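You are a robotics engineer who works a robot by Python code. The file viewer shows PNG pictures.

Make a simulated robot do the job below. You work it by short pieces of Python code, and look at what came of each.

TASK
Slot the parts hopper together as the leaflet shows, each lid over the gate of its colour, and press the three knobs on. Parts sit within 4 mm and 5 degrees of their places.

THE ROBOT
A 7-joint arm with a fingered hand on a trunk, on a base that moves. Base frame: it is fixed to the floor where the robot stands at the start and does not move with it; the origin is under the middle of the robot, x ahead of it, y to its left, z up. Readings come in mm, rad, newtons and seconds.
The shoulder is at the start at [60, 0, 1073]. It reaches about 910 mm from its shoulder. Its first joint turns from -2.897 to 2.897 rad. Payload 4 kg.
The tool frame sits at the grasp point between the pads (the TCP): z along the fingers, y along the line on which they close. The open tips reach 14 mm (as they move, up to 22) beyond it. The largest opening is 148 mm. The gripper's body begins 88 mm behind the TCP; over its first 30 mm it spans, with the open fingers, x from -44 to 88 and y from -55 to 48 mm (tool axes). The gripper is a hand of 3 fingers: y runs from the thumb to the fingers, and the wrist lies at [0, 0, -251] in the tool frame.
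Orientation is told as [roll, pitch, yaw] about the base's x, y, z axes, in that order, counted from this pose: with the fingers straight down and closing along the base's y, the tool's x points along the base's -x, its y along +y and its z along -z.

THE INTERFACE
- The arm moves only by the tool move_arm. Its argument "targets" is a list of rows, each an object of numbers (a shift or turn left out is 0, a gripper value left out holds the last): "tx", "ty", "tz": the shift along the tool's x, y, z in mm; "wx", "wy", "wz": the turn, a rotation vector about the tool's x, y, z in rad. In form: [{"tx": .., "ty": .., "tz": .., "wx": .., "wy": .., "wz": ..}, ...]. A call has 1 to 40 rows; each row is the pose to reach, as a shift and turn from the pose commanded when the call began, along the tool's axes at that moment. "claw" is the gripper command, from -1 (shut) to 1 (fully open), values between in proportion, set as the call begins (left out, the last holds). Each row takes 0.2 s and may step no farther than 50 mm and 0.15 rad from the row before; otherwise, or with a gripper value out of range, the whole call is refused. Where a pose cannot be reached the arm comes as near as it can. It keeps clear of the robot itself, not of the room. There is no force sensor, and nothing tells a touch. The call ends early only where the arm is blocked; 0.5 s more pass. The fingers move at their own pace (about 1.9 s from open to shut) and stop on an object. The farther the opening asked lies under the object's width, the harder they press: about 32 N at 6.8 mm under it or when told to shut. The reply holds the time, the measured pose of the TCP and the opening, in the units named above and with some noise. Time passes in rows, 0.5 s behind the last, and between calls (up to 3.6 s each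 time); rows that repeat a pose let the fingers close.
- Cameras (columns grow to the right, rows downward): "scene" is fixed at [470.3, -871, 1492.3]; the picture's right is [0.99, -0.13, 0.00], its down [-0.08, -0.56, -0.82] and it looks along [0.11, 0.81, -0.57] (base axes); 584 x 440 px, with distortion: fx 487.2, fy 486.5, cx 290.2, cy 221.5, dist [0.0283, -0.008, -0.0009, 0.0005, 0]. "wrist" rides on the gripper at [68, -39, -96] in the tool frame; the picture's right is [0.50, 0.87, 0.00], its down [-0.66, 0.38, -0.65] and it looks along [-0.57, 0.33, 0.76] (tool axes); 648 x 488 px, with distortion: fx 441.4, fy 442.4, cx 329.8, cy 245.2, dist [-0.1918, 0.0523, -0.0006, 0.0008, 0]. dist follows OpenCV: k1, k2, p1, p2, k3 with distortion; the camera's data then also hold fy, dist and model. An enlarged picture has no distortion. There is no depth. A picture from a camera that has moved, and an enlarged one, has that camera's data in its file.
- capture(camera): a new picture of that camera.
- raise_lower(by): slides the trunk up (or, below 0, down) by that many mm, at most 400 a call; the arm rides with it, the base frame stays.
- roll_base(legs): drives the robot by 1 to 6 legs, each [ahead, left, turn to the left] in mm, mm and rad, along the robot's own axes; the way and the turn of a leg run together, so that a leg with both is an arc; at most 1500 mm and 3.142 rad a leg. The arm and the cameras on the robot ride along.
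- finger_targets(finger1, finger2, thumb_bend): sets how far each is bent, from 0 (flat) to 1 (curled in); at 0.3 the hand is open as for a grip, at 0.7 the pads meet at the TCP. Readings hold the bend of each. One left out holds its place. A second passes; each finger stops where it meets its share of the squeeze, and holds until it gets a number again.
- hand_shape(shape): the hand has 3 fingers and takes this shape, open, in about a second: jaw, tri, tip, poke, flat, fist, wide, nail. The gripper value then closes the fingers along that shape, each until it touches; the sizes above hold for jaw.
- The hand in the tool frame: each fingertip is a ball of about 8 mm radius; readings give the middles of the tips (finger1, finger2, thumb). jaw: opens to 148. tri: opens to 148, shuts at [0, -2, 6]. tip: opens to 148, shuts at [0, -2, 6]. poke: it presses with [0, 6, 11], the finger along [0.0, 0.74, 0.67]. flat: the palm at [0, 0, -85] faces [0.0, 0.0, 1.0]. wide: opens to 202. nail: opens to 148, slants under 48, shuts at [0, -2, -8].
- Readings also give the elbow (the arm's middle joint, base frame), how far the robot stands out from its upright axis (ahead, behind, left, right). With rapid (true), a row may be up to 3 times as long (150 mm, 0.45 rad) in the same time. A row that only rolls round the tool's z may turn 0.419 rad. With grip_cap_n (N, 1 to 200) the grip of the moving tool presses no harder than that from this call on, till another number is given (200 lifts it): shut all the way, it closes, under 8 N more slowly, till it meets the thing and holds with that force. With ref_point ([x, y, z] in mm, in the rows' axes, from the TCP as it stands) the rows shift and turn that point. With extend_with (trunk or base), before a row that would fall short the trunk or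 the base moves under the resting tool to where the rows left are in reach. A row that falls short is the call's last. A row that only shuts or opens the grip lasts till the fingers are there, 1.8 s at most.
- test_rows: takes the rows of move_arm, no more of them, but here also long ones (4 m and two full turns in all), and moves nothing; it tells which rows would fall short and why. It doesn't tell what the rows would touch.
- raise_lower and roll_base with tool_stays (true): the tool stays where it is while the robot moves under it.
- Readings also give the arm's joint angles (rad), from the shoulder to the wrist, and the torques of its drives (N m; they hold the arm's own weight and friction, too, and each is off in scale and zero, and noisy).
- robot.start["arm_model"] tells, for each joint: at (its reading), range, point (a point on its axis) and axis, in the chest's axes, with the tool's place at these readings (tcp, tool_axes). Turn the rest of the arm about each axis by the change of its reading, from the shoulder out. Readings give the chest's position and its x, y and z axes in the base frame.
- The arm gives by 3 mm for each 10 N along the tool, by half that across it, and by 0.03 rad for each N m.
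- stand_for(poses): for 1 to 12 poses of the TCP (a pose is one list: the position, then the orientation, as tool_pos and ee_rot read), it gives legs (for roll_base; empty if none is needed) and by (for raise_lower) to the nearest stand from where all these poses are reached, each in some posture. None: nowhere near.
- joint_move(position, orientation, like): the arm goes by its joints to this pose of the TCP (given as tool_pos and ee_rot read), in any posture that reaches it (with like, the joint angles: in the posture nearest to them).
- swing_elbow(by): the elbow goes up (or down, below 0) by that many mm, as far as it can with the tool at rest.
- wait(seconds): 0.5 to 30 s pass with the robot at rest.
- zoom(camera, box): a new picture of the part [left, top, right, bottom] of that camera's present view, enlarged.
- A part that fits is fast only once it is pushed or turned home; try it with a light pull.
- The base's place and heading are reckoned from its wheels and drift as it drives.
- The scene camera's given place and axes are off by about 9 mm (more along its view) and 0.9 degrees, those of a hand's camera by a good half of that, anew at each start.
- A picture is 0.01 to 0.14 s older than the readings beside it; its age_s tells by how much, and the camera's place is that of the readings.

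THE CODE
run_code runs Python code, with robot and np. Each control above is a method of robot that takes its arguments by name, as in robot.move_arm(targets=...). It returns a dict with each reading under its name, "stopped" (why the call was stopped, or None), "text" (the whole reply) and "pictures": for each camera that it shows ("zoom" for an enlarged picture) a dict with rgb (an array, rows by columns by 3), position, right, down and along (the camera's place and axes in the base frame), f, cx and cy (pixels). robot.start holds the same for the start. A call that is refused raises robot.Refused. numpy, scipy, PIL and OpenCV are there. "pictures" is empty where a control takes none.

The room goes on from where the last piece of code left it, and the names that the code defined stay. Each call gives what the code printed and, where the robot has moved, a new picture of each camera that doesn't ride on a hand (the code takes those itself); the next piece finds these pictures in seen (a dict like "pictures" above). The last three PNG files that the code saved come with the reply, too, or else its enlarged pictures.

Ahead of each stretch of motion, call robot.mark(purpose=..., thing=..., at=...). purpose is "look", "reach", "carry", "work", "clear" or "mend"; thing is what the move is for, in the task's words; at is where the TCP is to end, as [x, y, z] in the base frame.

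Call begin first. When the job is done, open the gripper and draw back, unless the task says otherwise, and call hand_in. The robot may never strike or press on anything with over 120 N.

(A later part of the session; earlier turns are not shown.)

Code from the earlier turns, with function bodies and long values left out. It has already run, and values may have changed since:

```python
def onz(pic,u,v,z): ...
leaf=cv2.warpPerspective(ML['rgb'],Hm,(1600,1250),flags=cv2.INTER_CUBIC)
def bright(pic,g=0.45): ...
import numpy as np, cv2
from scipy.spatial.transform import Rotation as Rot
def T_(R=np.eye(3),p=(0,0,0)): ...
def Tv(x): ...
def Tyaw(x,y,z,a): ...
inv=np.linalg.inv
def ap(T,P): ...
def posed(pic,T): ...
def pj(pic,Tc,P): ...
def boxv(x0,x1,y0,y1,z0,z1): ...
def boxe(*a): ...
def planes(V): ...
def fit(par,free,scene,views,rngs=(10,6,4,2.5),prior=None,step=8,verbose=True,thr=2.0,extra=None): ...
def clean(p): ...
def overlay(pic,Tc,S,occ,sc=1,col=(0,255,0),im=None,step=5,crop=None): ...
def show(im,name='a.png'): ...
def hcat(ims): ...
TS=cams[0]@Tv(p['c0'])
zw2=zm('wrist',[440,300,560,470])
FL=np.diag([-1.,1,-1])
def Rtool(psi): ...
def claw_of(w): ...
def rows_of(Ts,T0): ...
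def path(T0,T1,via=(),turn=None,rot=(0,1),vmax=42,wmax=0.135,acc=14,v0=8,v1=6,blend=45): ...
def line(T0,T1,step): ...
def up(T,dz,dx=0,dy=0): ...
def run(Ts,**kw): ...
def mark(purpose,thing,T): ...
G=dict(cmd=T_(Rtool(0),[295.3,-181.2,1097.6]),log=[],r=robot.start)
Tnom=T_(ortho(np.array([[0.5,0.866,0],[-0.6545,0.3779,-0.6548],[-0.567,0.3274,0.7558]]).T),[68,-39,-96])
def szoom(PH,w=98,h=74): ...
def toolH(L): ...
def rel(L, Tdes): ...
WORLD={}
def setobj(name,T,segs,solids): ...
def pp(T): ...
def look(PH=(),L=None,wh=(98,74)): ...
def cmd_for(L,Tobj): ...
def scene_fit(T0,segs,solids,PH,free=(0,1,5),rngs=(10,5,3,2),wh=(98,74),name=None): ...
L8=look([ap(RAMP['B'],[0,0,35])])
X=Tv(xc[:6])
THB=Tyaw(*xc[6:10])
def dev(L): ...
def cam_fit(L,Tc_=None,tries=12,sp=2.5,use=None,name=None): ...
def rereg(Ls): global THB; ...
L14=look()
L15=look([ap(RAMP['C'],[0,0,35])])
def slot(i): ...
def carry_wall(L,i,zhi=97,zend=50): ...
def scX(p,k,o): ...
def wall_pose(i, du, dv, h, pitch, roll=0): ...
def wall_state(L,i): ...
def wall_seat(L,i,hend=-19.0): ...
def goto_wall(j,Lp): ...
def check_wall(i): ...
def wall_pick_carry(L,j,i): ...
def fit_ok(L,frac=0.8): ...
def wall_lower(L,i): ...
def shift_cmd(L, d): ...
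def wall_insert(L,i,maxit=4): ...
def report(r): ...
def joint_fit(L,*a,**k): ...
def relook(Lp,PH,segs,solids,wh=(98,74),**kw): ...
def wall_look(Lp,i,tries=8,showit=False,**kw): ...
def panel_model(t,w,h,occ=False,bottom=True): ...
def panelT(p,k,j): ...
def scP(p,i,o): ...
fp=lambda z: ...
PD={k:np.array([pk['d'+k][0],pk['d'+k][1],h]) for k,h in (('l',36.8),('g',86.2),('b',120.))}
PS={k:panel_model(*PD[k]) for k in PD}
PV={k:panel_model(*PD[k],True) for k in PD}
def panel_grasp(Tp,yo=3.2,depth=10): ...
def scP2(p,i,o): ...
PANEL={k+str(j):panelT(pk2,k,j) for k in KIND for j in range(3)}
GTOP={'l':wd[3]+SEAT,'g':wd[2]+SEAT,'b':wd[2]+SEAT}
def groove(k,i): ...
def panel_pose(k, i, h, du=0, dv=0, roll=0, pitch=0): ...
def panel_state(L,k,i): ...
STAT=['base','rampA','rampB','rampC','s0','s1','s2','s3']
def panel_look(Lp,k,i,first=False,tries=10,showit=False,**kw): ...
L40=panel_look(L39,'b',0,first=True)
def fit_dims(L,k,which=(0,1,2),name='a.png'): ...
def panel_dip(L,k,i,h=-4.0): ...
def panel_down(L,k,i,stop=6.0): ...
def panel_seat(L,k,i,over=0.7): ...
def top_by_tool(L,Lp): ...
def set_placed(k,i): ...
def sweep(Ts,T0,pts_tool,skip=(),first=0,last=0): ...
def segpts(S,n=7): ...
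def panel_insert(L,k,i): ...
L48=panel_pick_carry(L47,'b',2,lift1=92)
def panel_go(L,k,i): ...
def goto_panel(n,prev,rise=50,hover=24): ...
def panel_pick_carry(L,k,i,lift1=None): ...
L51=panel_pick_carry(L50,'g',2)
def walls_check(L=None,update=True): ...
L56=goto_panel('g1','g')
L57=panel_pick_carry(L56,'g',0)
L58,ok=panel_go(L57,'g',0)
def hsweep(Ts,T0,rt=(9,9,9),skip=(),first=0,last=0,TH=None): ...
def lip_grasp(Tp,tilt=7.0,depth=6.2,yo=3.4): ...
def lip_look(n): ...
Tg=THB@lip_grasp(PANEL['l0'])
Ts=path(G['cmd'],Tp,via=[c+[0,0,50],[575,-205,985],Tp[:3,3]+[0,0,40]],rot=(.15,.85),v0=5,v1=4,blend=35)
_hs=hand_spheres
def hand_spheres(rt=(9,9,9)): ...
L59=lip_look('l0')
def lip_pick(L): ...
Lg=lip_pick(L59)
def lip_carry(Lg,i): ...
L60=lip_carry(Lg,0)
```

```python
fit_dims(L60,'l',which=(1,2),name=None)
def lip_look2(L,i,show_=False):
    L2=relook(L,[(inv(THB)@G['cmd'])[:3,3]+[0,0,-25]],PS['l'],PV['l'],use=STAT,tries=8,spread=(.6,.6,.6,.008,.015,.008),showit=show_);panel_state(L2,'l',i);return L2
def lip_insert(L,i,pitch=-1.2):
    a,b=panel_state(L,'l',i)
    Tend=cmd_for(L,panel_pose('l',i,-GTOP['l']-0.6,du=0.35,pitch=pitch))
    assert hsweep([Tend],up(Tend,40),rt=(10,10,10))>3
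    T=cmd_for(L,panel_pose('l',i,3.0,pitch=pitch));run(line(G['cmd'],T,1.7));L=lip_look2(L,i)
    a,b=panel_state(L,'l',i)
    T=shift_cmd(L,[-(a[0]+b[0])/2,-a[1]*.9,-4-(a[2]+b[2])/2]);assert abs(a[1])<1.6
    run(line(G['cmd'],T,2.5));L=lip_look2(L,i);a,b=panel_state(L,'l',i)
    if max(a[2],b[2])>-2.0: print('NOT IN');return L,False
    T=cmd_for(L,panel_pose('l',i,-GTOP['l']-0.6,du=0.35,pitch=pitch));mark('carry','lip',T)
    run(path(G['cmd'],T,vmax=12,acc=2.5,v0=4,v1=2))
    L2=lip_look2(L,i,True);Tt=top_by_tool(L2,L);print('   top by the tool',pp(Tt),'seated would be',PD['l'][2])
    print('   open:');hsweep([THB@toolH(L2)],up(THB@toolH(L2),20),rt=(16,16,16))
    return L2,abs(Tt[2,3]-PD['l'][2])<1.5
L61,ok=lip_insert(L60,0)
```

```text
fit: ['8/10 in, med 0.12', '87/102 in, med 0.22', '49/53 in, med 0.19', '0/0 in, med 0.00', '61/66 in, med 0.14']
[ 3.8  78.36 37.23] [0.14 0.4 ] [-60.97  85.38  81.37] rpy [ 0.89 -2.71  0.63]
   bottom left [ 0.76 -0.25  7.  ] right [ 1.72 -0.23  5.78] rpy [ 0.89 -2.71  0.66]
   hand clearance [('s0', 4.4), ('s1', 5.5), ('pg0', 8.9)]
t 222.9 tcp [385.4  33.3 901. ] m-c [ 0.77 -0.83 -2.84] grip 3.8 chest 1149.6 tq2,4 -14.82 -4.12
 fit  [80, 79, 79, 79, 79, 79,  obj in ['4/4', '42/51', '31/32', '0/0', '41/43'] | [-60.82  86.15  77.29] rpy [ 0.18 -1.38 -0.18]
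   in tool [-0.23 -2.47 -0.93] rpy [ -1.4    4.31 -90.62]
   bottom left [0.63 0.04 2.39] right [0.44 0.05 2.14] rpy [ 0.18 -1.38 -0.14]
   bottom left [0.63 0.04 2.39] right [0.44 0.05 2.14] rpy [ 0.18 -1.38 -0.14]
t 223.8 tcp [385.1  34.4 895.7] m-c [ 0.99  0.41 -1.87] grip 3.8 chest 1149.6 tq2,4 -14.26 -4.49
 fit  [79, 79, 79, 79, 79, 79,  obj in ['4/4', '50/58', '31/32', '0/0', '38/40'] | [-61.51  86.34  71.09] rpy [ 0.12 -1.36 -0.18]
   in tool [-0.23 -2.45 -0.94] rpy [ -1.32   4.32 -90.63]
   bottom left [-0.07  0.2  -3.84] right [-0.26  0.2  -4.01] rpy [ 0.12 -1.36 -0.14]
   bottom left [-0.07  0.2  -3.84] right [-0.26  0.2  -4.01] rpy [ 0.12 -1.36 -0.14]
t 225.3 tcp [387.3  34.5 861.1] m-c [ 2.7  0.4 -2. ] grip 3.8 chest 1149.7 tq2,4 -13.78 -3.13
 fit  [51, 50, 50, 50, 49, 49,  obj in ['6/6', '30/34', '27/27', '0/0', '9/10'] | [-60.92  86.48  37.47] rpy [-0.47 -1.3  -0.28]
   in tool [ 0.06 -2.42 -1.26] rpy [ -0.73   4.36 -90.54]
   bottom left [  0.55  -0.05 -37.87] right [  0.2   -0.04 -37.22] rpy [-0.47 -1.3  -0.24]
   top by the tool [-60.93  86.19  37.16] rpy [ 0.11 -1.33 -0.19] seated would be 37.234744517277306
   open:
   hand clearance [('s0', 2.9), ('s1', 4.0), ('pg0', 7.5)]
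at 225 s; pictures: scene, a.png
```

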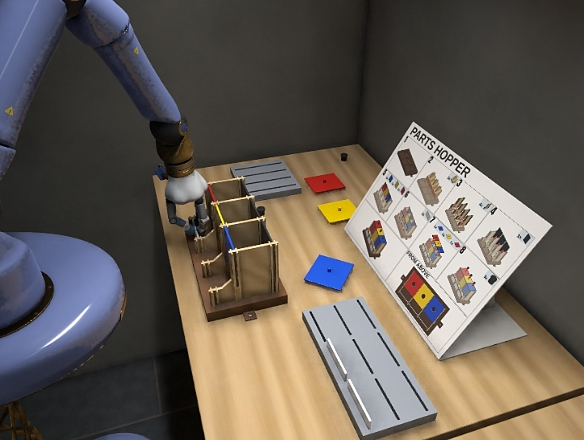

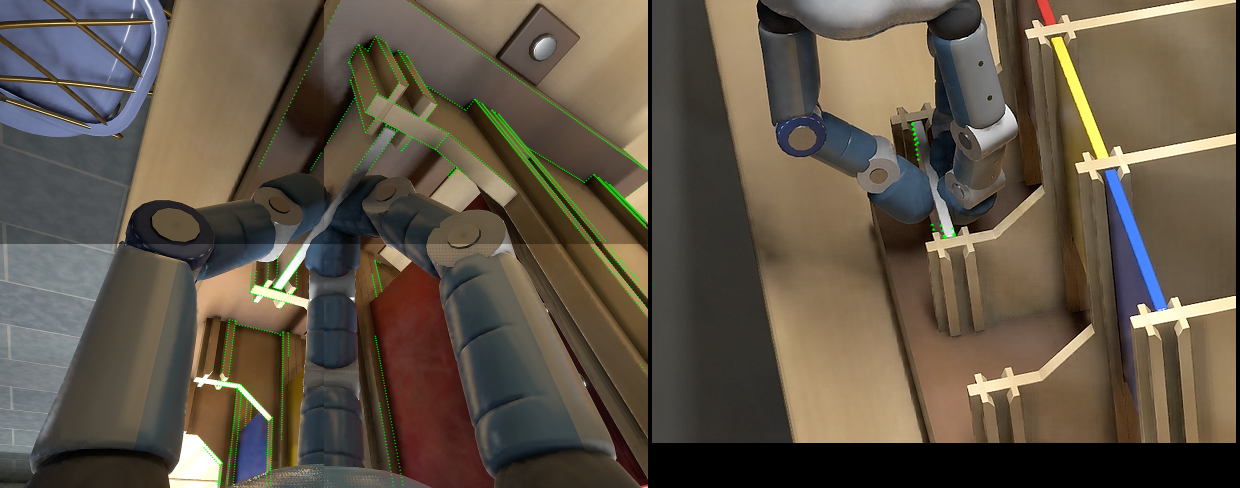

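```python
def lip_leave(Tp,via2,turn=None):
    c=G['cmd'][:3,3];cH=ap(inv(THB),c)
    T1=shift_cmd(dict(cmd=G['cmd']),[-0.5,0,16]);Ts=line(G['cmd'],T1,8)
    return Ts+path(T1,Tp,via=list(ap(THB,[[-90,cH[1]-12,88]]))+list(via2),rot=(.2,.85),v0=10,v1=4,blend=45,turn=turn)
def goto_lip(n,tilt=8.0):
    mark('clear','lip',up(G['cmd'],30));r=run([G['cmd']],claw=claw_of(19))
    Tg=THB@lip_grasp(PANEL[n],tilt);Tp=up(Tg,24);pH=ap(inv(THB),Tp[:3,3])
    Ts=lip_leave(Tp,ap(THB,[[-88,-215,88],[pH[0]-10,pH[1]+5,pH[2]+35]]))
    assert hsweep(Ts,G['cmd'],rt=(17.5,)*3,first=35)>8
    mark('reach','lip',Tg);r=run(Ts)
    return lip_look(n)
def lip_pick(L,tilt=8.0):
    TgH=lip_grasp(L['To'],tilt,depth=6.8);Tg=rel(L,TgH)
    r=run(path(G['cmd'],Tg,via=[Tg[:3,3]+[0,0,16]],rot=(0,.5),vmax=12,acc=4,v0=4,v1=3,blend=6),claw=claw_of(26.5))
    assert abs(r['tool_pos'][2]-Tg[2,3])<4.0
    r=run([Tg],claw=-1);print('  ',r['fingertips']);assert r['grip_width']>0.5
    Lg=dict(L);Lg['cmd']=Tg;Lg['Tc']=TgH@Tnom@X
    Lg['To']=L['To']@T_(p=[0,0,-6])@T_(Rot.from_rotvec([0,np.radians(-1.8),0]).as_matrix())@T_(p=[0,0,6]);return Lg
set_placed('l',0);rereg([L56,L57,L58,L59,L60,L61])
L62=goto_lip('l1');walls_check()
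show(szoom([-50,40,30])['rgb'],'b.png')
```

```text
THB [458.27 -40.45 825.52] 10.49
t 226.8 tcp [385.8  33.5 859.5] m-c [ 1.2 -0.6 -3.6] grip 19.9 chest 1149.6 tq2,4 -15.02 -3.78
   hand clearance [('l1', 10.2), ('s1', 16.4), ('pl0', 19.3)]
t 231.0 tcp [ 630.1 -349.   866.7] m-c [ 0.25  0.26 -0.13] grip 18.9 chest 1149.6 tq2,4 -17.86 -4.52
cam fit scores [235, 234, 234, 231, 231, 231, 230, 230] of 313 corr [0.26 0.34 1.88] [-0.02  0.16 -0.18] sd [0.21 0.23 0.21]
fit: ['53/54 in, med 0.12']
scene fit [ 109.92 -334.96   17.58] rpy [ 0.   -0.19  0.  ] moved [ 0.02 -0.07  0.  ]
   in tool [ 2.62 -6.6  22.44] rpy [ -0.39   8.08 -89.87]
fit: ['946/1062 in, med 0.14']
   wall 0 [-0.52  0.3 ] lean 0.15
   wall 1 [-0.46  0.18] lean 0.05
   wall 2 [-0.05 -0.05] lean 0.02
   wall 3 [-0.35  0.11] lean 0.16
at 231 s; pictures: scene, a.png, b.png
```

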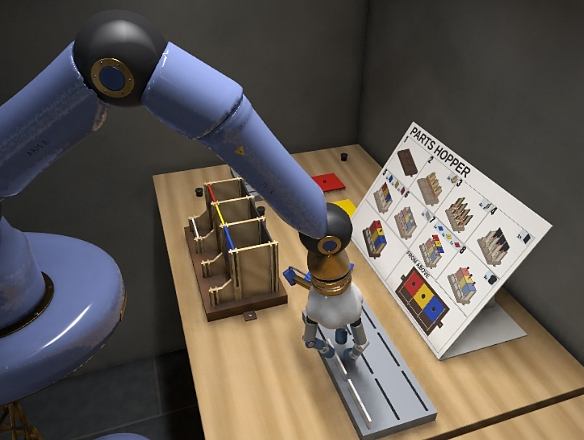

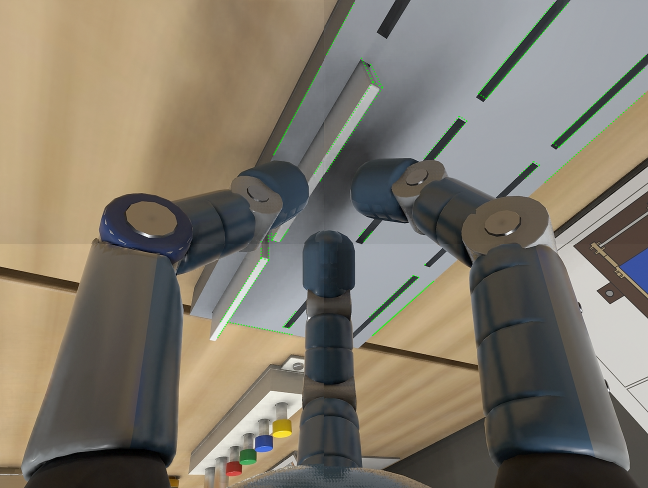

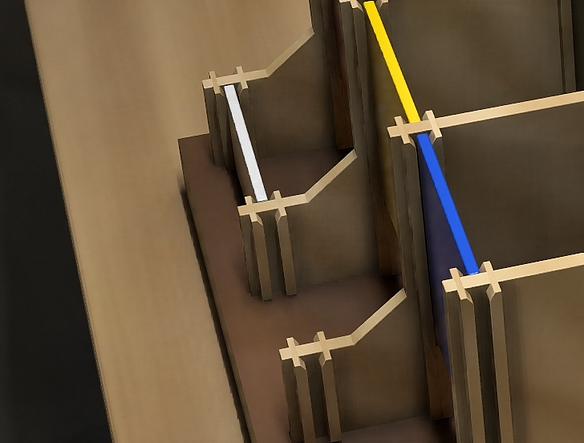

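```python
Lg=lip_pick(L62)
L63=lip_carry(Lg,1)
```

```text
t 232.0 tcp [ 628.7 -347.8  844.2] m-c [ 0.05 -0.98  1.39] grip 26.1 chest 1149.6 tq2,4 -17.36 -4.98
t 233.3 tcp [ 629.  -348.   844.1] m-c [ 0.35 -1.18  1.29] grip 1.6 chest 1149.6 tq2,4 -17.61 -4.53
   [[6.2, 5.1, 5.2], [-6.2, 5.6, 5.6], [0.5, -10.1, 6.2]]
   clearance [('s2', 7.5), ('s1', 7.5), ('pl0', 8.1)]
   hand clearance [('s3', 24.6), ('l2', 30.5), ('s1', 30.6)]
t 237.7 tcp [400.6 -50.7 905.1] m-c [-0.14  0.35 -1.98] grip 2.6 chest 1149.6 tq2,4 -12.66 -3.6
   [[5.0, 5.0, 4.9], [-3.7, 5.4, 5.2], [-0.1, -8.7, 5.0]]
 fit  [90, 90, 90, 90, 90, 90,  obj in ['3/3', '55/61', '35/35', '0/0', '45/48'] | [-60.48  -1.99  80.73] rpy [-0.14 -2.83  0.51]
   in tool [-1.74 -1.62 -0.28] rpy [ -0.36   3.53 -90.37]
   bottom left [ 1.46 -2.12  5.66] right [ 1.75 -2.12  5.85] rpy [-0.14 -2.83  0.22]
at 238 s; pictures: scene, a.png
```

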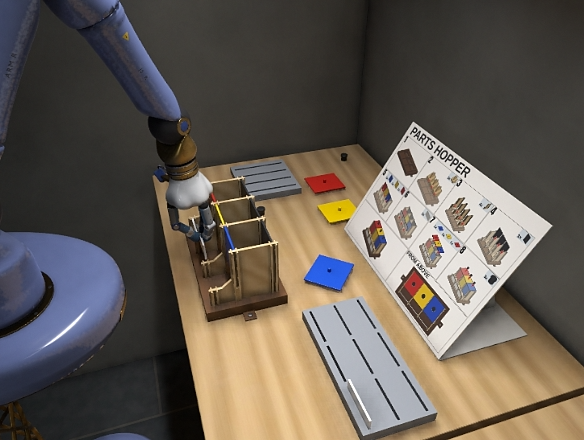

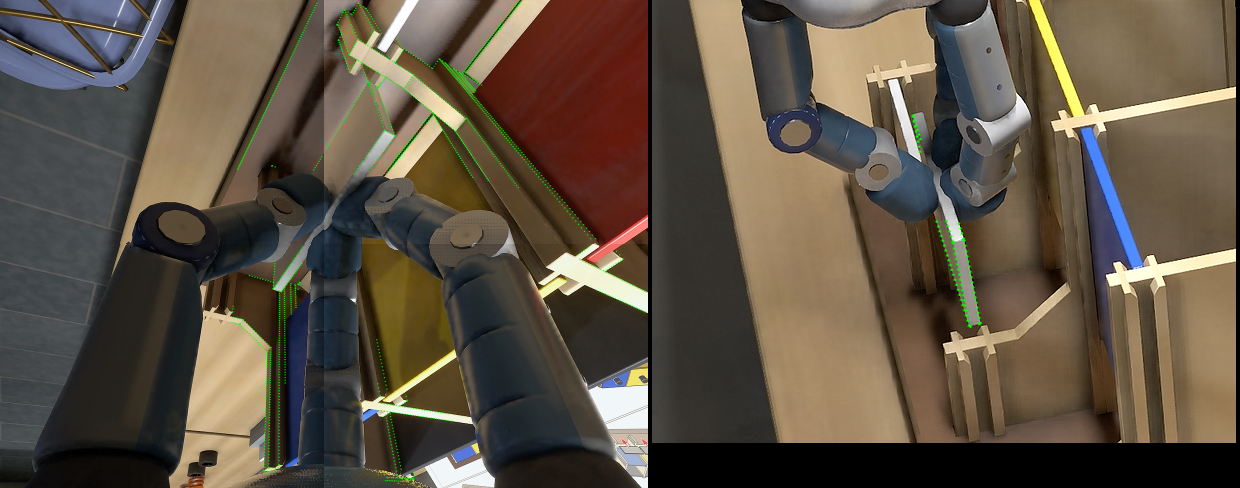

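```python
L64,ok=lip_insert(L63,1,pitch=-1.3);assert ok
set_placed('l',1)
L65=goto_lip('l2',7.0);show(szoom([-50,0,30])['rgb'],'b.png')
```

```text
bottom left [ 1.46 -2.12  5.66] right [ 1.75 -2.12  5.85] rpy [-0.14 -2.83  0.22]
   hand clearance [('s1', 4.5), ('s2', 5.3), ('pg1', 7.6)]
t 238.8 tcp [400.5 -48.4 902. ] m-c [ 0.75  0.75 -2.34] grip 2.6 chest 1149.6 tq2,4 -11.98 -3.69
 fit  [89, 89, 89, 89, 89, 89,  obj in ['3/3', '54/61', '34/35', '0/0', '45/48'] | [-61.06   0.42  77.84] rpy [ 0.51 -1.46  0.6 ]
   in tool [-1.79 -1.59 -0.17] rpy [ -0.54   3.52 -90.46]
   bottom left [-0.07  0.71  3.17] right [0.36 0.72 2.48] rpy [ 0.51 -1.46  0.3 ]
   bottom left [-0.07  0.71  3.17] right [0.36 0.72 2.48] rpy [ 0.51 -1.46  0.3 ]
t 239.6 tcp [400.3 -49.9 894.4] m-c [ 0.57 -0.09 -3.12] grip 2.6 chest 1149.6 tq2,4 -12.81 -3.56
 fit  [86, 86, 86, 86, 86, 86,  obj in ['5/5', '53/59', '35/35', '0/0', '41/44'] | [-60.62  -0.71  71.32] rpy [ 0.54 -1.41  0.47]
   in tool [-1.77 -1.68 -0.39] rpy [ -0.57   3.54 -90.34]
   bottom left [ 0.41 -0.4  -3.33] right [ 0.67 -0.4  -4.07] rpy [ 0.54 -1.41  0.18]
   bottom left [ 0.41 -0.4  -3.33] right [ 0.67 -0.4  -4.07] rpy [ 0.54 -1.41  0.18]
t 241.1 tcp [400.6 -49.2 861.8] m-c [ 1.31 -0.15 -1.01] grip 2.7 chest 1149.7 tq2,4 -13.36 -2.95
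 fit  [57, 57, 57, 57, 57, 57,  obj in ['4/4', '35/36', '32/32', '0/0', '15/17'] | [-60.28  -0.21  37.41] rpy [-0.21 -0.92  0.25]
   in tool [-1.7  -1.63 -0.66] rpy [ -0.3    3.91 -90.11]
   bottom left [  0.6   -0.39 -37.76] right [  0.53  -0.39 -37.46] rpy [-0.21 -0.92 -0.05]
   top by the tool [-60.31  -0.27  37.14] rpy [ 0.04 -1.28  0.48] seated would be 37.234744517277306
   open:
   hand clearance [('s1', 3.2), ('s2', 3.5), ('pg1', 7.1)]
t 242.4 tcp [400.9 -48.4 860.2] m-c [ 1.61  0.65 -2.61] grip 19.0 chest 1149.6 tq2,4 -13.63 -3.19
   hand clearance [('l2', 10.4), ('s2', 17.8), ('s1', 18.1)]
t 246.6 tcp [ 647.3 -439.1  867.3] m-c [ 1.05 -1.33  0.52] grip 18.6 chest 1149.6 tq2,4 -19.19 -5.09
cam fit scores [279, 279, 278, 278, 278, 276, 275, 274] of 345 corr [ 0.39 -0.9   1.32] [-0.1   0.27  0.06] sd [0.21 0.31 0.2 ]
fit: ['54/56 in, med 0.11']
scene fit [ 109.89 -424.98   17.58] rpy [ 0.   -0.03  0.  ] moved [ 0.08 -0.07  0.  ]
   in tool [ 1.8  -6.44 23.  ] rpy [ -0.35   7.25 -89.82]
at 247 s; pictures: scene, a.png, b.png
```

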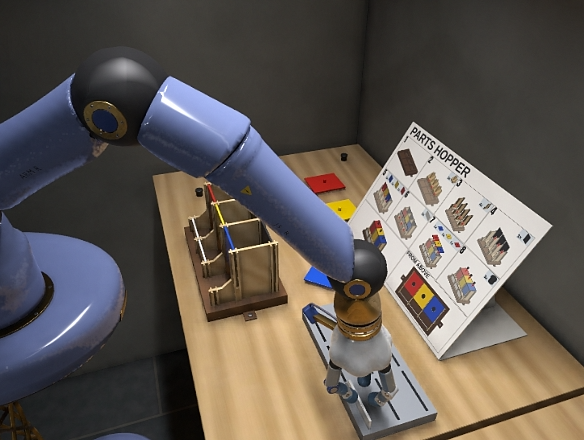

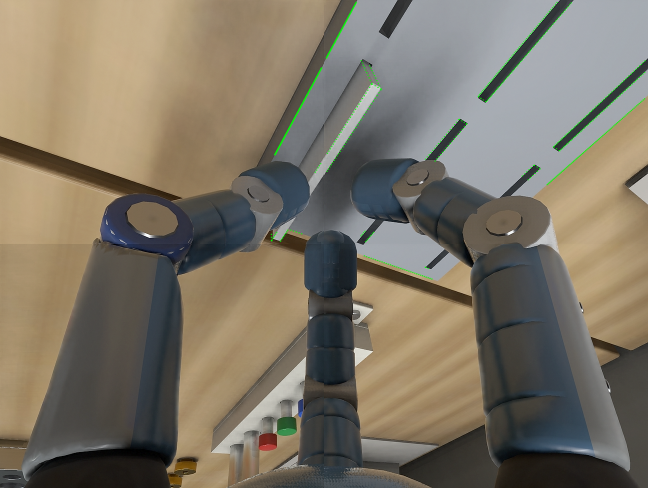

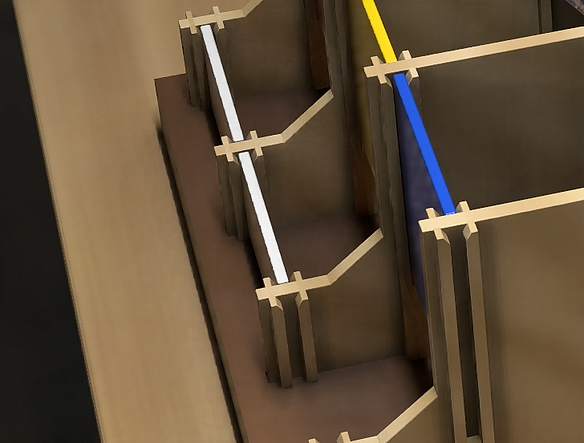

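```python
Lg=lip_pick(L65,7.0)
L66=lip_carry(Lg,2)
```

```text
t 247.7 tcp [ 644.8 -438.   843. ] m-c [-0.26 -1.83  0.77] grip 25.7 chest 1149.6 tq2,4 -19.12 -4.84
t 249.0 tcp [ 644.6 -437.8  842.7] m-c [-0.46 -1.63  0.47] grip 4.6 chest 1149.6 tq2,4 -19.04 -5.84
   [[4.8, 3.9, 4.0], [-4.4, 4.3, 4.5], [0.1, -8.3, 5.8]]
   clearance [('s3', 7.5), ('s2', 7.5), ('pl1', 8.1)]
   hand clearance [('s3', 27.6), ('s2', 30.3), ('pg2', 36.3)]
t 253.1 tcp [ 416.8 -135.   906. ] m-c [ 0.22  0.71 -1.03] grip 5.1 chest 1149.6 tq2,4 -11.6 -3.35
   [[4.0, 5.4, 4.0], [-3.7, 4.8, 5.0], [-0.8, -7.7, 4.2]]
 fit  [96, 96, 96, 96, 96, 96,  obj in ['3/3', '59/65', '30/31', '0/0', '50/53'] | [-60.91 -86.98  81.57] rpy [-0.43 -2.3   0.09]
   in tool [-0.26 -1.53 -0.4 ] rpy [ -0.22   3.06 -90.54]
   bottom left [ 0.59 -1.2   6.28] right [ 0.98 -1.19  6.87] rpy [-0.43 -2.3   0.3 ]
at 253 s; pictures: scene, a.png
```

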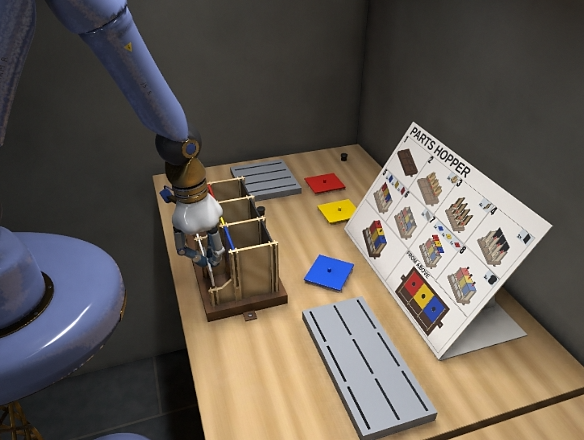

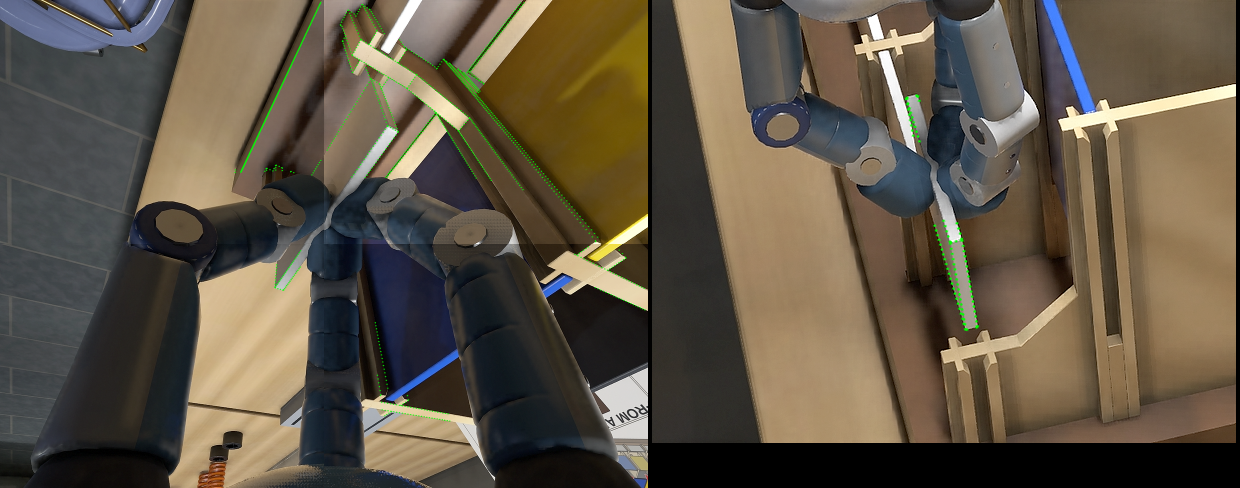

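```python
L67,ok=lip_insert(L66,2,pitch=-1.3);assert ok
set_placed('l',2)
zl={'b':szoom([195,-95,-14],64,48),'y':szoom([310,119,-14],56,42),'r':szoom([326,264,-14],56,42)}
zk=[szoom([117,180,-12],30,22),szoom([-25,325,-12],30,22),szoom([440,387,-12],30,22)]
print([z['f'] for z in zl.values()],[z['f'] for z in zk])
show(hcat([bright(z,.75)['rgb'] for z in zl.values()]),'a.png');show(hcat([bright(z,.6)['rgb'][50:400,120:470] for z in zk]),'b.png')
show(hcat([bright(L14['tiles'][0],.7)['rgb'][150:,500:],bright(L14['tiles'][1],.7)['rgb'][150:,:200],bright(L15['tiles'][0],.7)['rgb'][:400,:420],bright(L8['tiles'][1],.6)['rgb'][80:260,400:600]]),'c.png')
```

```text
bottom left [ 0.59 -1.2   6.28] right [ 0.98 -1.19  6.87] rpy [-0.43 -2.3   0.3 ]
   hand clearance [('s2', 3.5), ('s3', 4.1), ('pg2', 6.2)]
t 254.1 tcp [ 416.6 -135.3  900.3] m-c [ 0.34 -0.5  -3.17] grip 5.1 chest 1149.6 tq2,4 -11.44 -3.48
 fit  [96, 95, 95, 94, 92, 88,  obj in ['1/1', '62/66', '30/31', '0/0', '52/54'] | [-60.2  -85.21  77.47] rpy [ 0.32 -1.35  0.13]
   in tool [-0.27 -1.54 -0.41] rpy [ -0.24   3.02 -90.55]
   bottom left [0.63 1.06 2.67] right [1.1  1.06 2.24] rpy [ 0.32 -1.35  0.34]
   bottom left [0.63 1.06 2.67] right [1.1  1.06 2.24] rpy [ 0.32 -1.35  0.34]
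t 255.0 tcp [ 415.6 -136.5  896.2] m-c [ 0.02 -0.61 -0.81] grip 5.1 chest 1149.6 tq2,4 -11.56 -3.18
 fit  [88, 88, 88, 87, 87, 87,  obj in ['0/0', '58/66', '27/30', '0/0', '49/52'] | [-61.62 -86.21  71.58] rpy [ 0.43 -1.53  0.1 ]
   in tool [-0.26 -1.55 -0.4 ] rpy [ -0.34   2.88 -90.49]
   bottom left [-0.65  0.13 -3.14] right [-0.21  0.14 -3.73] rpy [ 0.43 -1.53  0.31]
   bottom left [-0.65  0.13 -3.14] right [-0.21  0.14 -3.73] rpy [ 0.43 -1.53  0.31]
t 256.4 tcp [ 416.1 -135.5  861.1] m-c [-0.21 -0.06 -0.95] grip 5.1 chest 1149.7 tq2,4 -10.18 -2.12
 fit  [60, 60, 60, 60, 60, 60,  obj in ['5/5', '40/41', '27/27', '0/0', '20/22'] | [-60.72 -86.1   37.45] rpy [-0.14 -1.13 -0.34]
   in tool [-0.12 -1.54 -0.82] rpy [ -0.31   2.92 -90.57]
   bottom left [  0.3   -0.13 -37.66] right [  0.12  -0.13 -37.47] rpy [-0.14 -1.13 -0.12]
   top by the tool [-60.7  -86.25  37.03] rpy [-0.1  -1.18 -0.42] seated would be 37.234744517277306
   open:
   hand clearance [('s2', 2.8), ('s3', 3.8), ('pg2', 6.4)]
[4448.7, 5087.9, 5080.6] [7782.7, 7782.7, 7782.7]
at 256 s; pictures: scene, a.png, b.png, c.png
```

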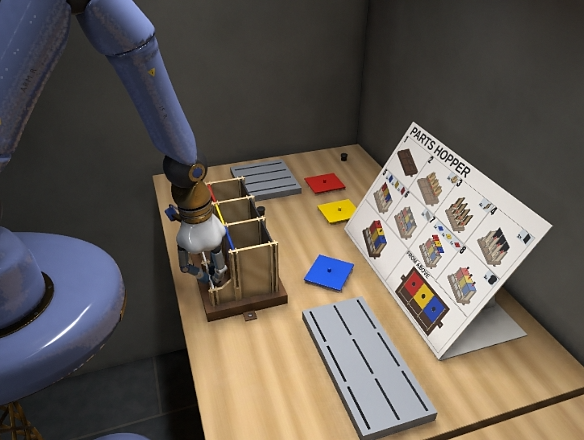

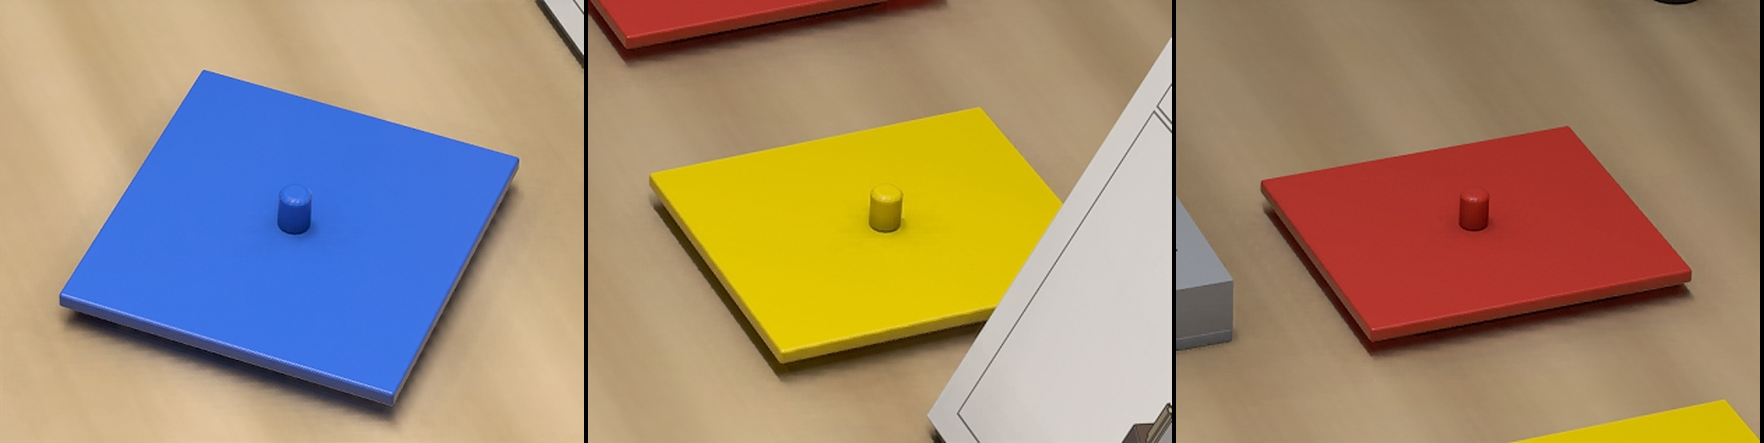

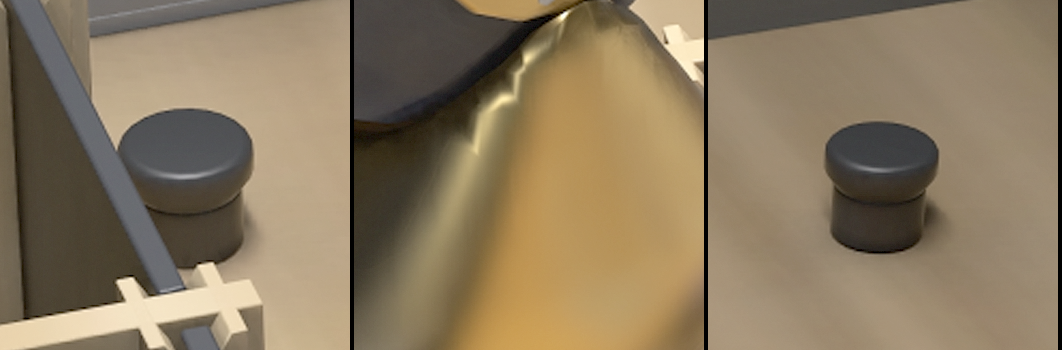

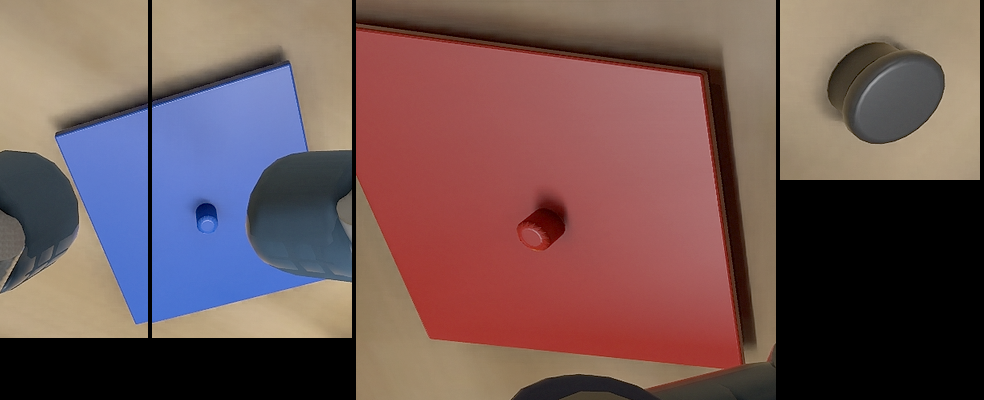

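```python
def cyl_segs(c,R,z0,z1,cam,n=14,circles=(True,True),sides=True):
    """outline of an upright cylinder in its own frame as seen from cam (own frame)"""
    a=np.arctan2(cam[1]-c[1],cam[0]-c[0]);b=np.arccos(min(1,R/np.hypot(cam[0]-c[0],cam[1]-c[1])));S=[]
    P=lambda t,z:[c[0]+R*np.cos(t),c[1]+R*np.sin(t),z]
    if sides: S+=[[P(a+b,z0),P(a+b,z1)],[P(a-b,z0),P(a-b,z1)]]
    k=1/np.cos(np.pi/n/1.7)
    def chord(t,z): return [[c[0]+R*(np.cos(t)-s*np.sin(t)),c[1]+R*(np.sin(t)+s*np.cos(t)),z] for s in (-1,1)]
    return np.array(S)
# lid frame: origin top middle of the plate
def lid_model(d,occ=False):
    a,b,t=d[:3]
    if occ: return [boxv(-a/2,a/2,-b/2,b/2,-t,0),boxv(-3.5,3.5,-3.5,3.5,0,10)]
    return boxe(-a/2,a/2,-b/2,b/2,-t,0)
for n,uvs in [('b',[(60,294),(203,70),(519,158),(393,393)]),('y',[(650-588,176),(980-588,107),(784-588,352)]),('r',[(1261-1176,182),(1568-1176,126),(1691-1176,270),(1374-1176,331)])]:
    print(n,np.array([onz(posed(zl[n],TS),*uv,-15.3)[:2] for uv in uvs]).ravel())
LID0={'b':Tyaw(195.5,-94,-15.3,np.radians(-42)),'y':Tyaw(310,119.5,-15.3,np.radians(2)),'r':Tyaw(327,265,-15.3,np.radians(1))}
VL=[(zl[n],TS) for n in 'byr']+[(L14['tiles'][i],L14['Tc']) for i in (0,1)]+[(L15['tiles'][0],L15['Tc']),(L8['tiles'][0],L8['Tc']),(L8['tiles'][2],L8['Tc']),(L8['tiles'][3],L8['Tc']),(L40['tiles'][1],L40['Tc']),(L51['tiles'][1],L51['Tc']),(L48['tiles'][1],L48['Tc'])]
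leafV=np.array([[296,48.3,-22],[297.6,-373,-22],[444.6,48.9,239],[441.7,-372.4,240],[300,48.3,-24],[301.6,-373,-24],[448.6,48.9,237],[445.7,-372.4,238]])
setobj('leaflet',np.eye(4),np.zeros((0,2,3)),[leafV])
def scL(p,k,o):
    Ts=[LID0[n]@Tv(p[n])@T_(p=[0,0,p['z']]) for n in 'byr']
    return VL[k][1],np.concatenate([ap(T,lid_model(p['d'])) for T in Ts]),([planes(leafV)]+[planes(ap(T,v)) for T in Ts for v in lid_model(p['d'],True)] if o else None)
pl=dict(d=np.array([92.,82.5,3.8]),z=0.,**{n:np.zeros(6) for n in 'byr'})
pl=fit(pl,['d','z']+[(n,[0,1,5]) for n in 'byr'],scL,[v[0] for v in VL],rngs=(12,7,4,2.5),step=6)
LID={n:LID0[n]@Tv(pl[n])@T_(p=[0,0,pl['z']]) for n in 'byr'};print(pl['d'],[pp(T) for T in LID.values()])
ims=[]
th2=np.linspace(0,2*np.pi,40)
def ring(R,z): return np.stack([R*np.cos(th2),R*np.sin(th2),z+0*th2],-1)
def drawrings(pic,Tc,T,rings,sc,half):
    im=cv2.resize(bright(pic,.7)['rgb'],None,fx=sc,fy=sc,interpolation=cv2.INTER_CUBIC)
    for R,z in rings:
        for q in (pj(pic,Tc,ap(T,ring(R,z)))+.5)*sc-.5: cv2.circle(im,(int(q[0]*16),int(q[1]*16)),12,(0,255,0),-1,cv2.LINE_AA,4)
    c=(pj(pic,Tc,ap(T,[0,0,np.mean([z for _,z in rings])]))*sc).astype(int)
    return np.pad(im,((half,half),(half,half),(0,0)))[c[1]:c[1]+2*half,c[0]:c[0]+2*half]
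RG=[(4,0),(4,9),(2.5,10.5)]
show(hcat([drawrings(zl['b'],TS,LID['b'],RG,5,150),drawrings(zl['y'],TS,LID['y'],RG,5,150),drawrings(zl['r'],TS,LID['r'],RG,5,150),drawrings(L15['tiles'][0],L15['Tc'],LID['r'],RG,5,150)]),'a.png')
show(hcat([overlay(zl[n],*scL(pl,i,1),step=9) for i,n in enumerate('byr')])[::1,:],'b.png')
```

```text
b [ 134.63  -99.52  196.44  -32.39  257.09  -88.31  195.35 -155.09]
y [264.03 159.1  355.66 162.58 266.98  77.46]
r [280.43 304.44 372.23 306.72 373.45 224.27 282.31 222.  ]
fit: ['98/305 in, med 0.29', '277/318 in, med 0.25', '290/291 in, med 0.18', '0/43 in, med 0.00', '2/74 in, med 0.47', '168/243 in, med 0.59', '71/180 in, med 0.62', '39/55 in, med 0.54', '97/98 in, med 0.33', '186/193 in, med 0.13', '30/111 in, med 0.96', '37/171 in, med 0.98']
[91.67 82.85  3.46] ['[194.42 -94.96 -14.43] rpy [  0.     0.   -42.47]', '[310.52 118.92 -14.43] rpy [0.  0.  1.5]', '[326.45 263.48 -14.43] rpy [0.  0.  0.9]']
at 256 s; pictures: a.png, b.png
```

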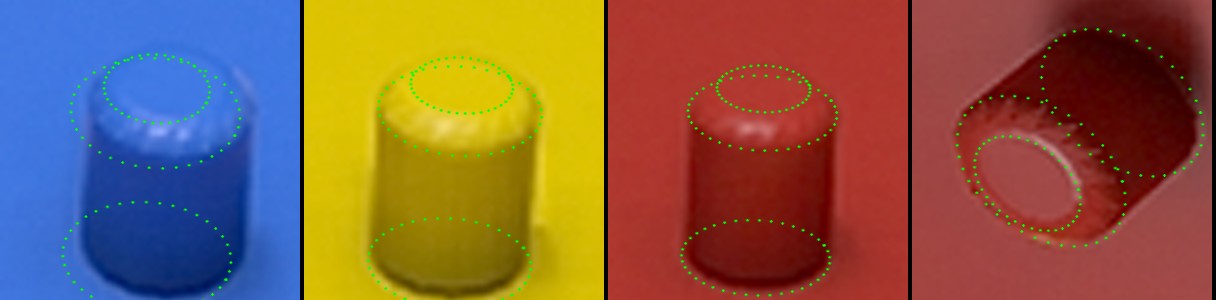

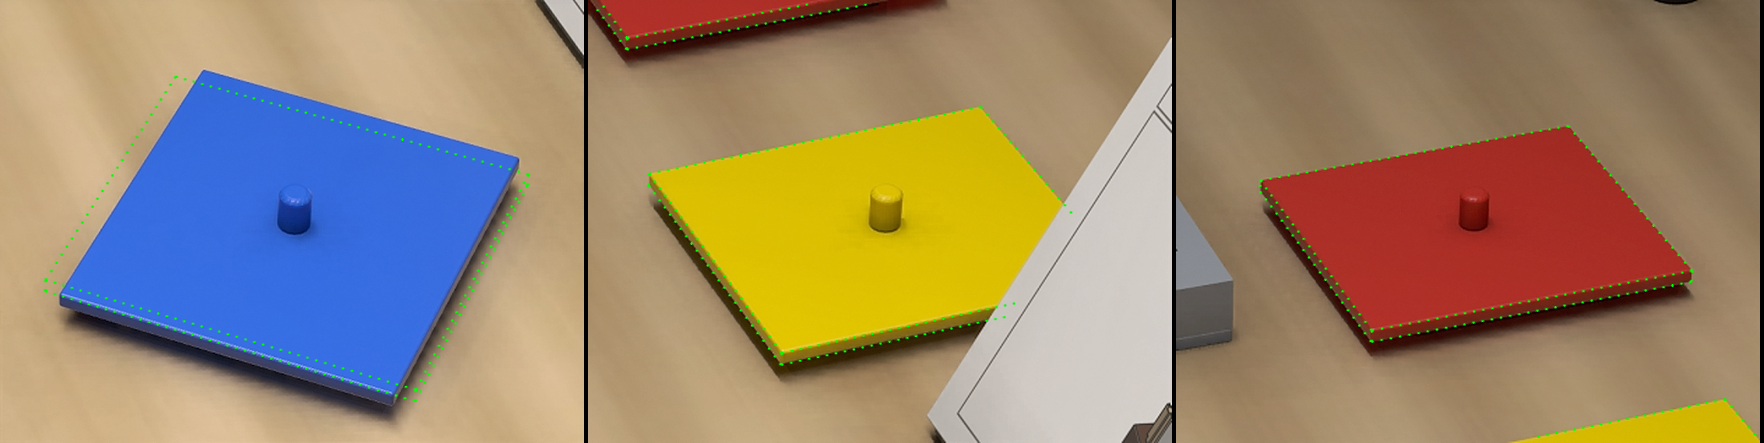

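```python
LID0['b']=Tyaw(195.8,-93.8,-15.3,np.radians(47.5));pl=clean(pl);pl['b']=np.zeros(6)
pl=fit(pl,['d','z']+[(n,[0,1,5]) for n in 'byr'],scL,[v[0] for v in VL],rngs=(7,4,2.5),step=6)
LID={n:LID0[n]@Tv(pl[n])@T_(p=[0,0,pl['z']]) for n in 'byr'};ld=pl['d'].copy();print(ld,[pp(T) for T in LID.values()])
zr1=szoom(ap(LID['r'],[0,-41,-6]),48,20)
def gain(im,g=2.5,sc=2): return cv2.resize(np.clip(255*(im/255.*g)**.7,0,255).astype(np.uint8),None,fx=sc,fy=sc,interpolation=cv2.INTER_CUBIC)
print(zr1['rgb'].shape)
show(np.concatenate([gain(zr1['rgb'],1.8,2.5)[:,:1400],gain(zw2['rgb'][175:300,20:220],1.8,7)[:560]],0),'a.png')
show(cv2.resize(leaf[505:700,840:1170],None,fx=3.5,fy=3.5,interpolation=cv2.INTER_CUBIC),'b.png')
```

```text
fit: ['301/302 in, med 0.09', '303/317 in, med 0.28', '291/292 in, med 0.19', '46/47 in, med 0.40', '63/70 in, med 0.48', '184/242 in, med 0.22', '154/154 in, med 0.29', '54/55 in, med 0.64', '97/99 in, med 0.47', '187/193 in, med 0.13', '104/116 in, med 0.38', '113/171 in, med 0.34']
[91.66 82.61  3.47] ['[195.32 -94.83 -14.32] rpy [ 0.    0.   47.35]', '[310.45 118.87 -14.32] rpy [0.   0.   1.53]', '[326.45 263.18 -14.32] rpy [0.   0.   0.89]']
(443, 584, 3)
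at 256 s; pictures: a.png, b.png
```

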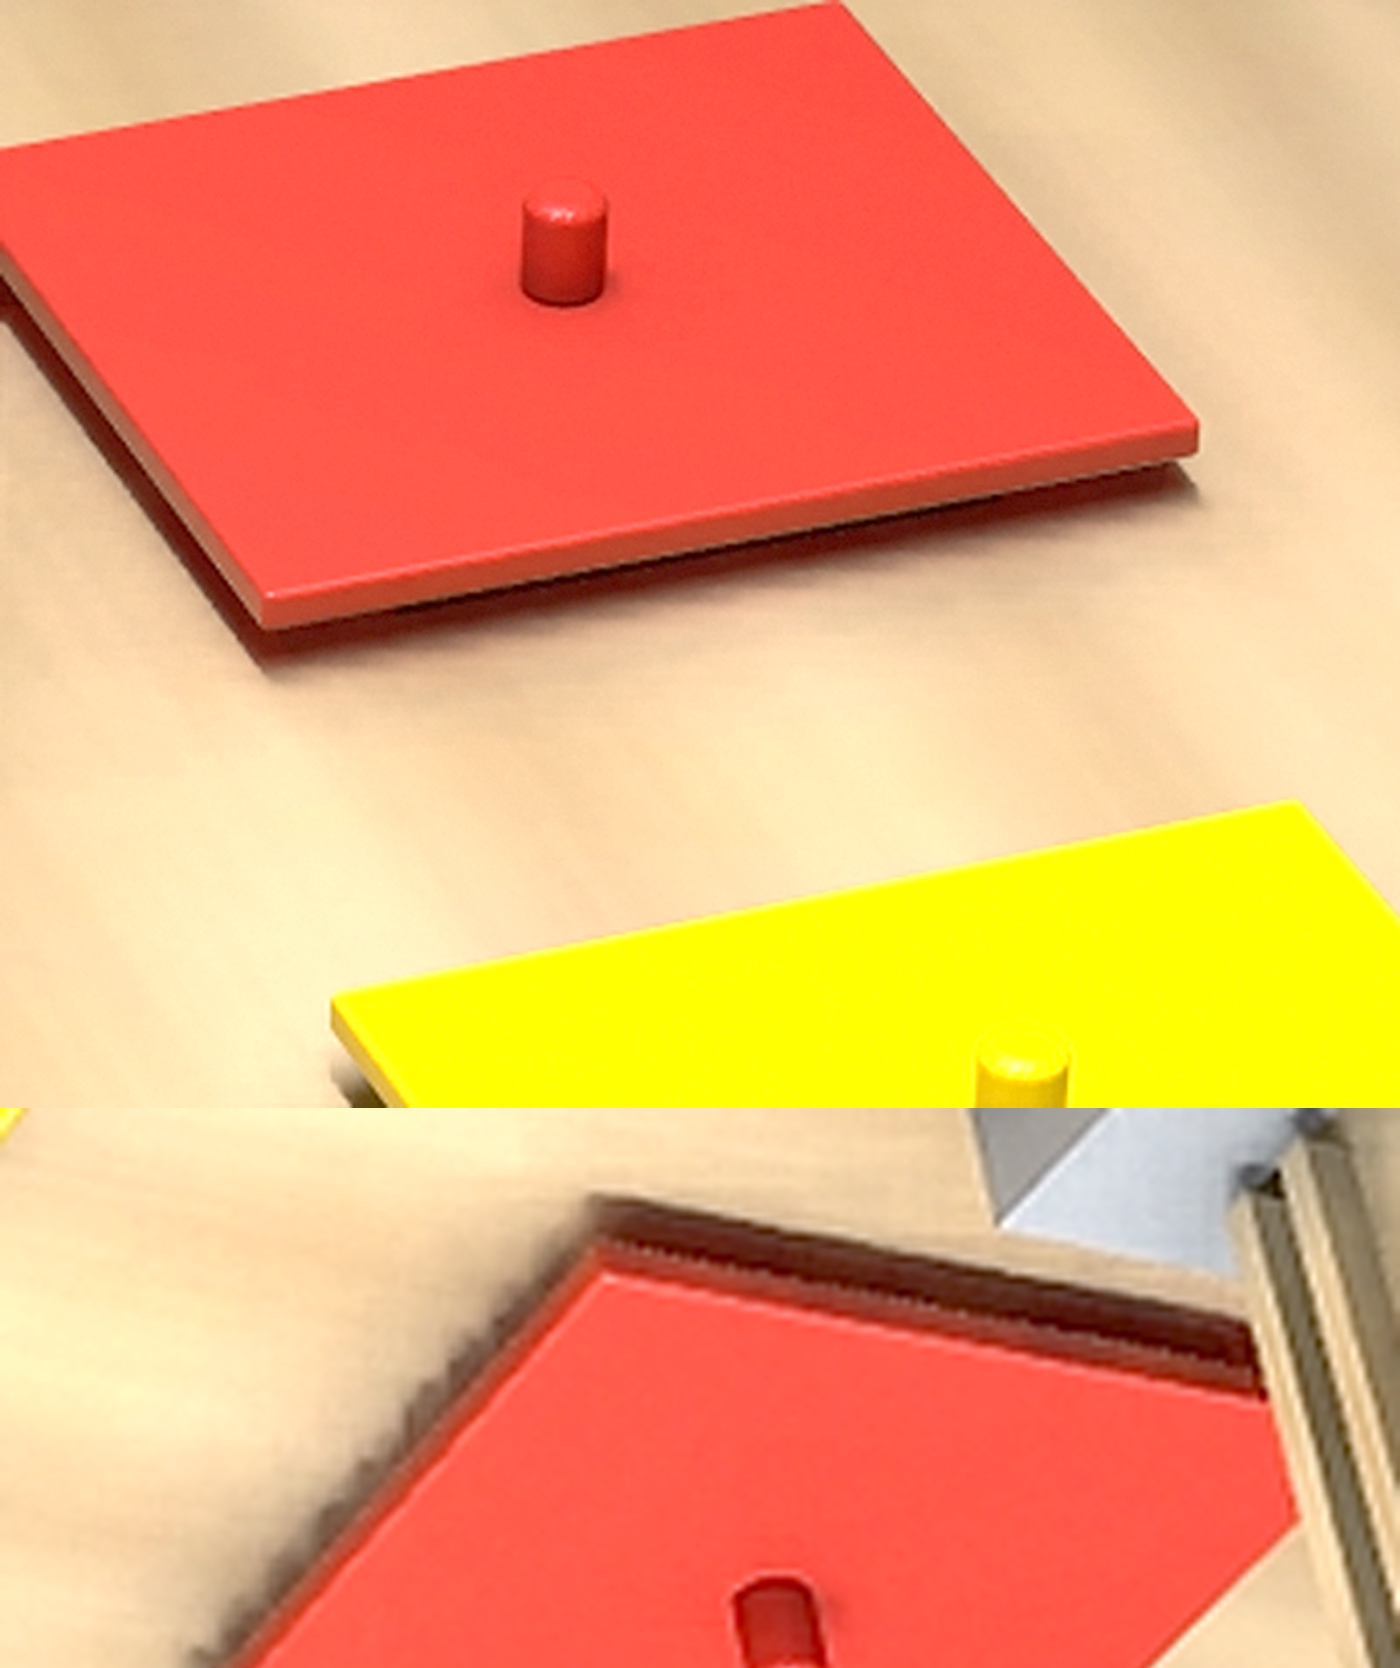

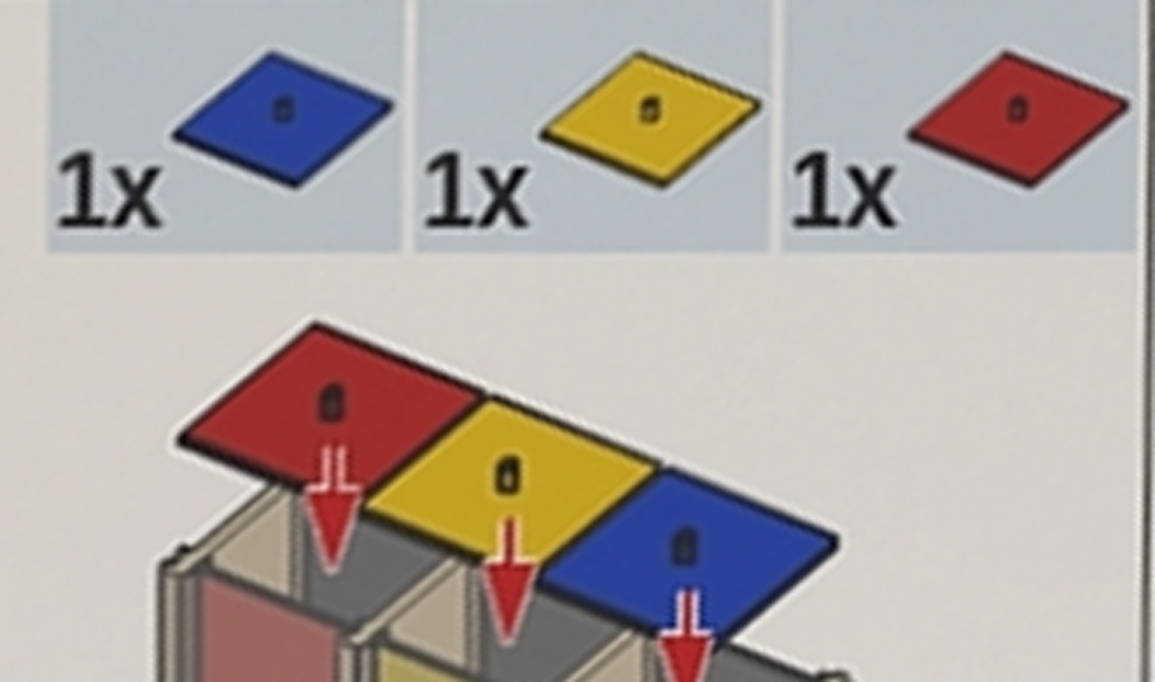

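```python
LS=lid_model(ld);LV=lid_model(ld,True)
for n in LID: setobj('lid'+n,LID[n],LS,LV)
def pin_grasp(Tl,psi,h=14.0): return T_(Rtool(psi),ap(Tl,[0,0,h]))   # psi in the hopper frame
rereg([L62,L63,L64,L65,L66,L67])
PSI=np.radians(-90);Tg=THB@pin_grasp(LID['b'],PSI);Tp=up(Tg,22)
mark('clear','lip',up(G['cmd'],30));r=run([G['cmd']],claw=claw_of(19))
cH=ap(inv(THB),G['cmd'][:3,3]);T1=shift_cmd(dict(cmd=G['cmd']),[-0.5,0,16])
Ts=line(G['cmd'],T1,8)+path(T1,Tp,via=ap(THB,[[-85,cH[1],85],[-70,-100,170],[180,-96,165],[195.3,-94.8,70]]),rot=(.35,.8),v0=10,v1=4,blend=50)
assert hsweep(Ts,G['cmd'],rt=(17.5,)*3,first=35)>8
mark('reach','blue lid',Tg);r=run(Ts)
def lid_look(n,extra=()):
    L=look([LID[n][:3,3]]);cam_fit(L,use=['lid'+n]+list(extra),tries=14,sp=1.5,name='a.png');WORLD.pop('lid'+n)
    T=scene_fit(LID[n],LS,LV,[LID[n][:3,3]],free=(0,1,5),rngs=(4,2))
    assert np.linalg.norm(T[:3,3]-LID[n][:3,3])<1.0;L['To']=LID[n];print('   in tool',pp(inv(toolH(L))@L['To']@T_(FL)));return L
L68=lid_look('b',['rackP']);walls_check()
```

```text
THB [458.28 -40.05 825.57] 10.42
t 257.8 tcp [ 415.3 -135.5  860.3] m-c [-1.01 -0.06 -1.75] grip 19.8 chest 1149.6 tq2,4 -12.76 -2.68
   hand clearance [('lidb', 14.3), ('s2', 15.6), ('s3', 16.4)]
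t 261.6 tcp [668.1 -99.3 847.7] m-c [ 0.56 -1.33  0.45] grip 19.7 chest 1148.0 tq2,4 -21.22 -5.59
cam fit scores [146, 146, 146, 146, 146, 146, 145, 122] of 186 corr [-1.09  1.66 -1.72] [0.22 0.27 0.07] sd [0.33 0.21 0.11]
fit: ['110/115 in, med 0.15']
scene fit [195.37 -94.82 -14.32] rpy [ 0.    0.   47.29] moved [ 0.03 -0.03  0.  ]
   in tool [ 0.96  0.01 36.55] rpy [  -0.12    0.11 -137.14]
fit: ['923/1057 in, med 0.14']
   wall 0 [-0.53  0.33] lean 0.16
   wall 1 [-0.51  0.21] lean 0.05
   wall 2 [-0.17 -0.01] lean 0.04
   wall 3 [-0.53  0.13] lean 0.16
at 262 s; pictures: scene, a.png
```

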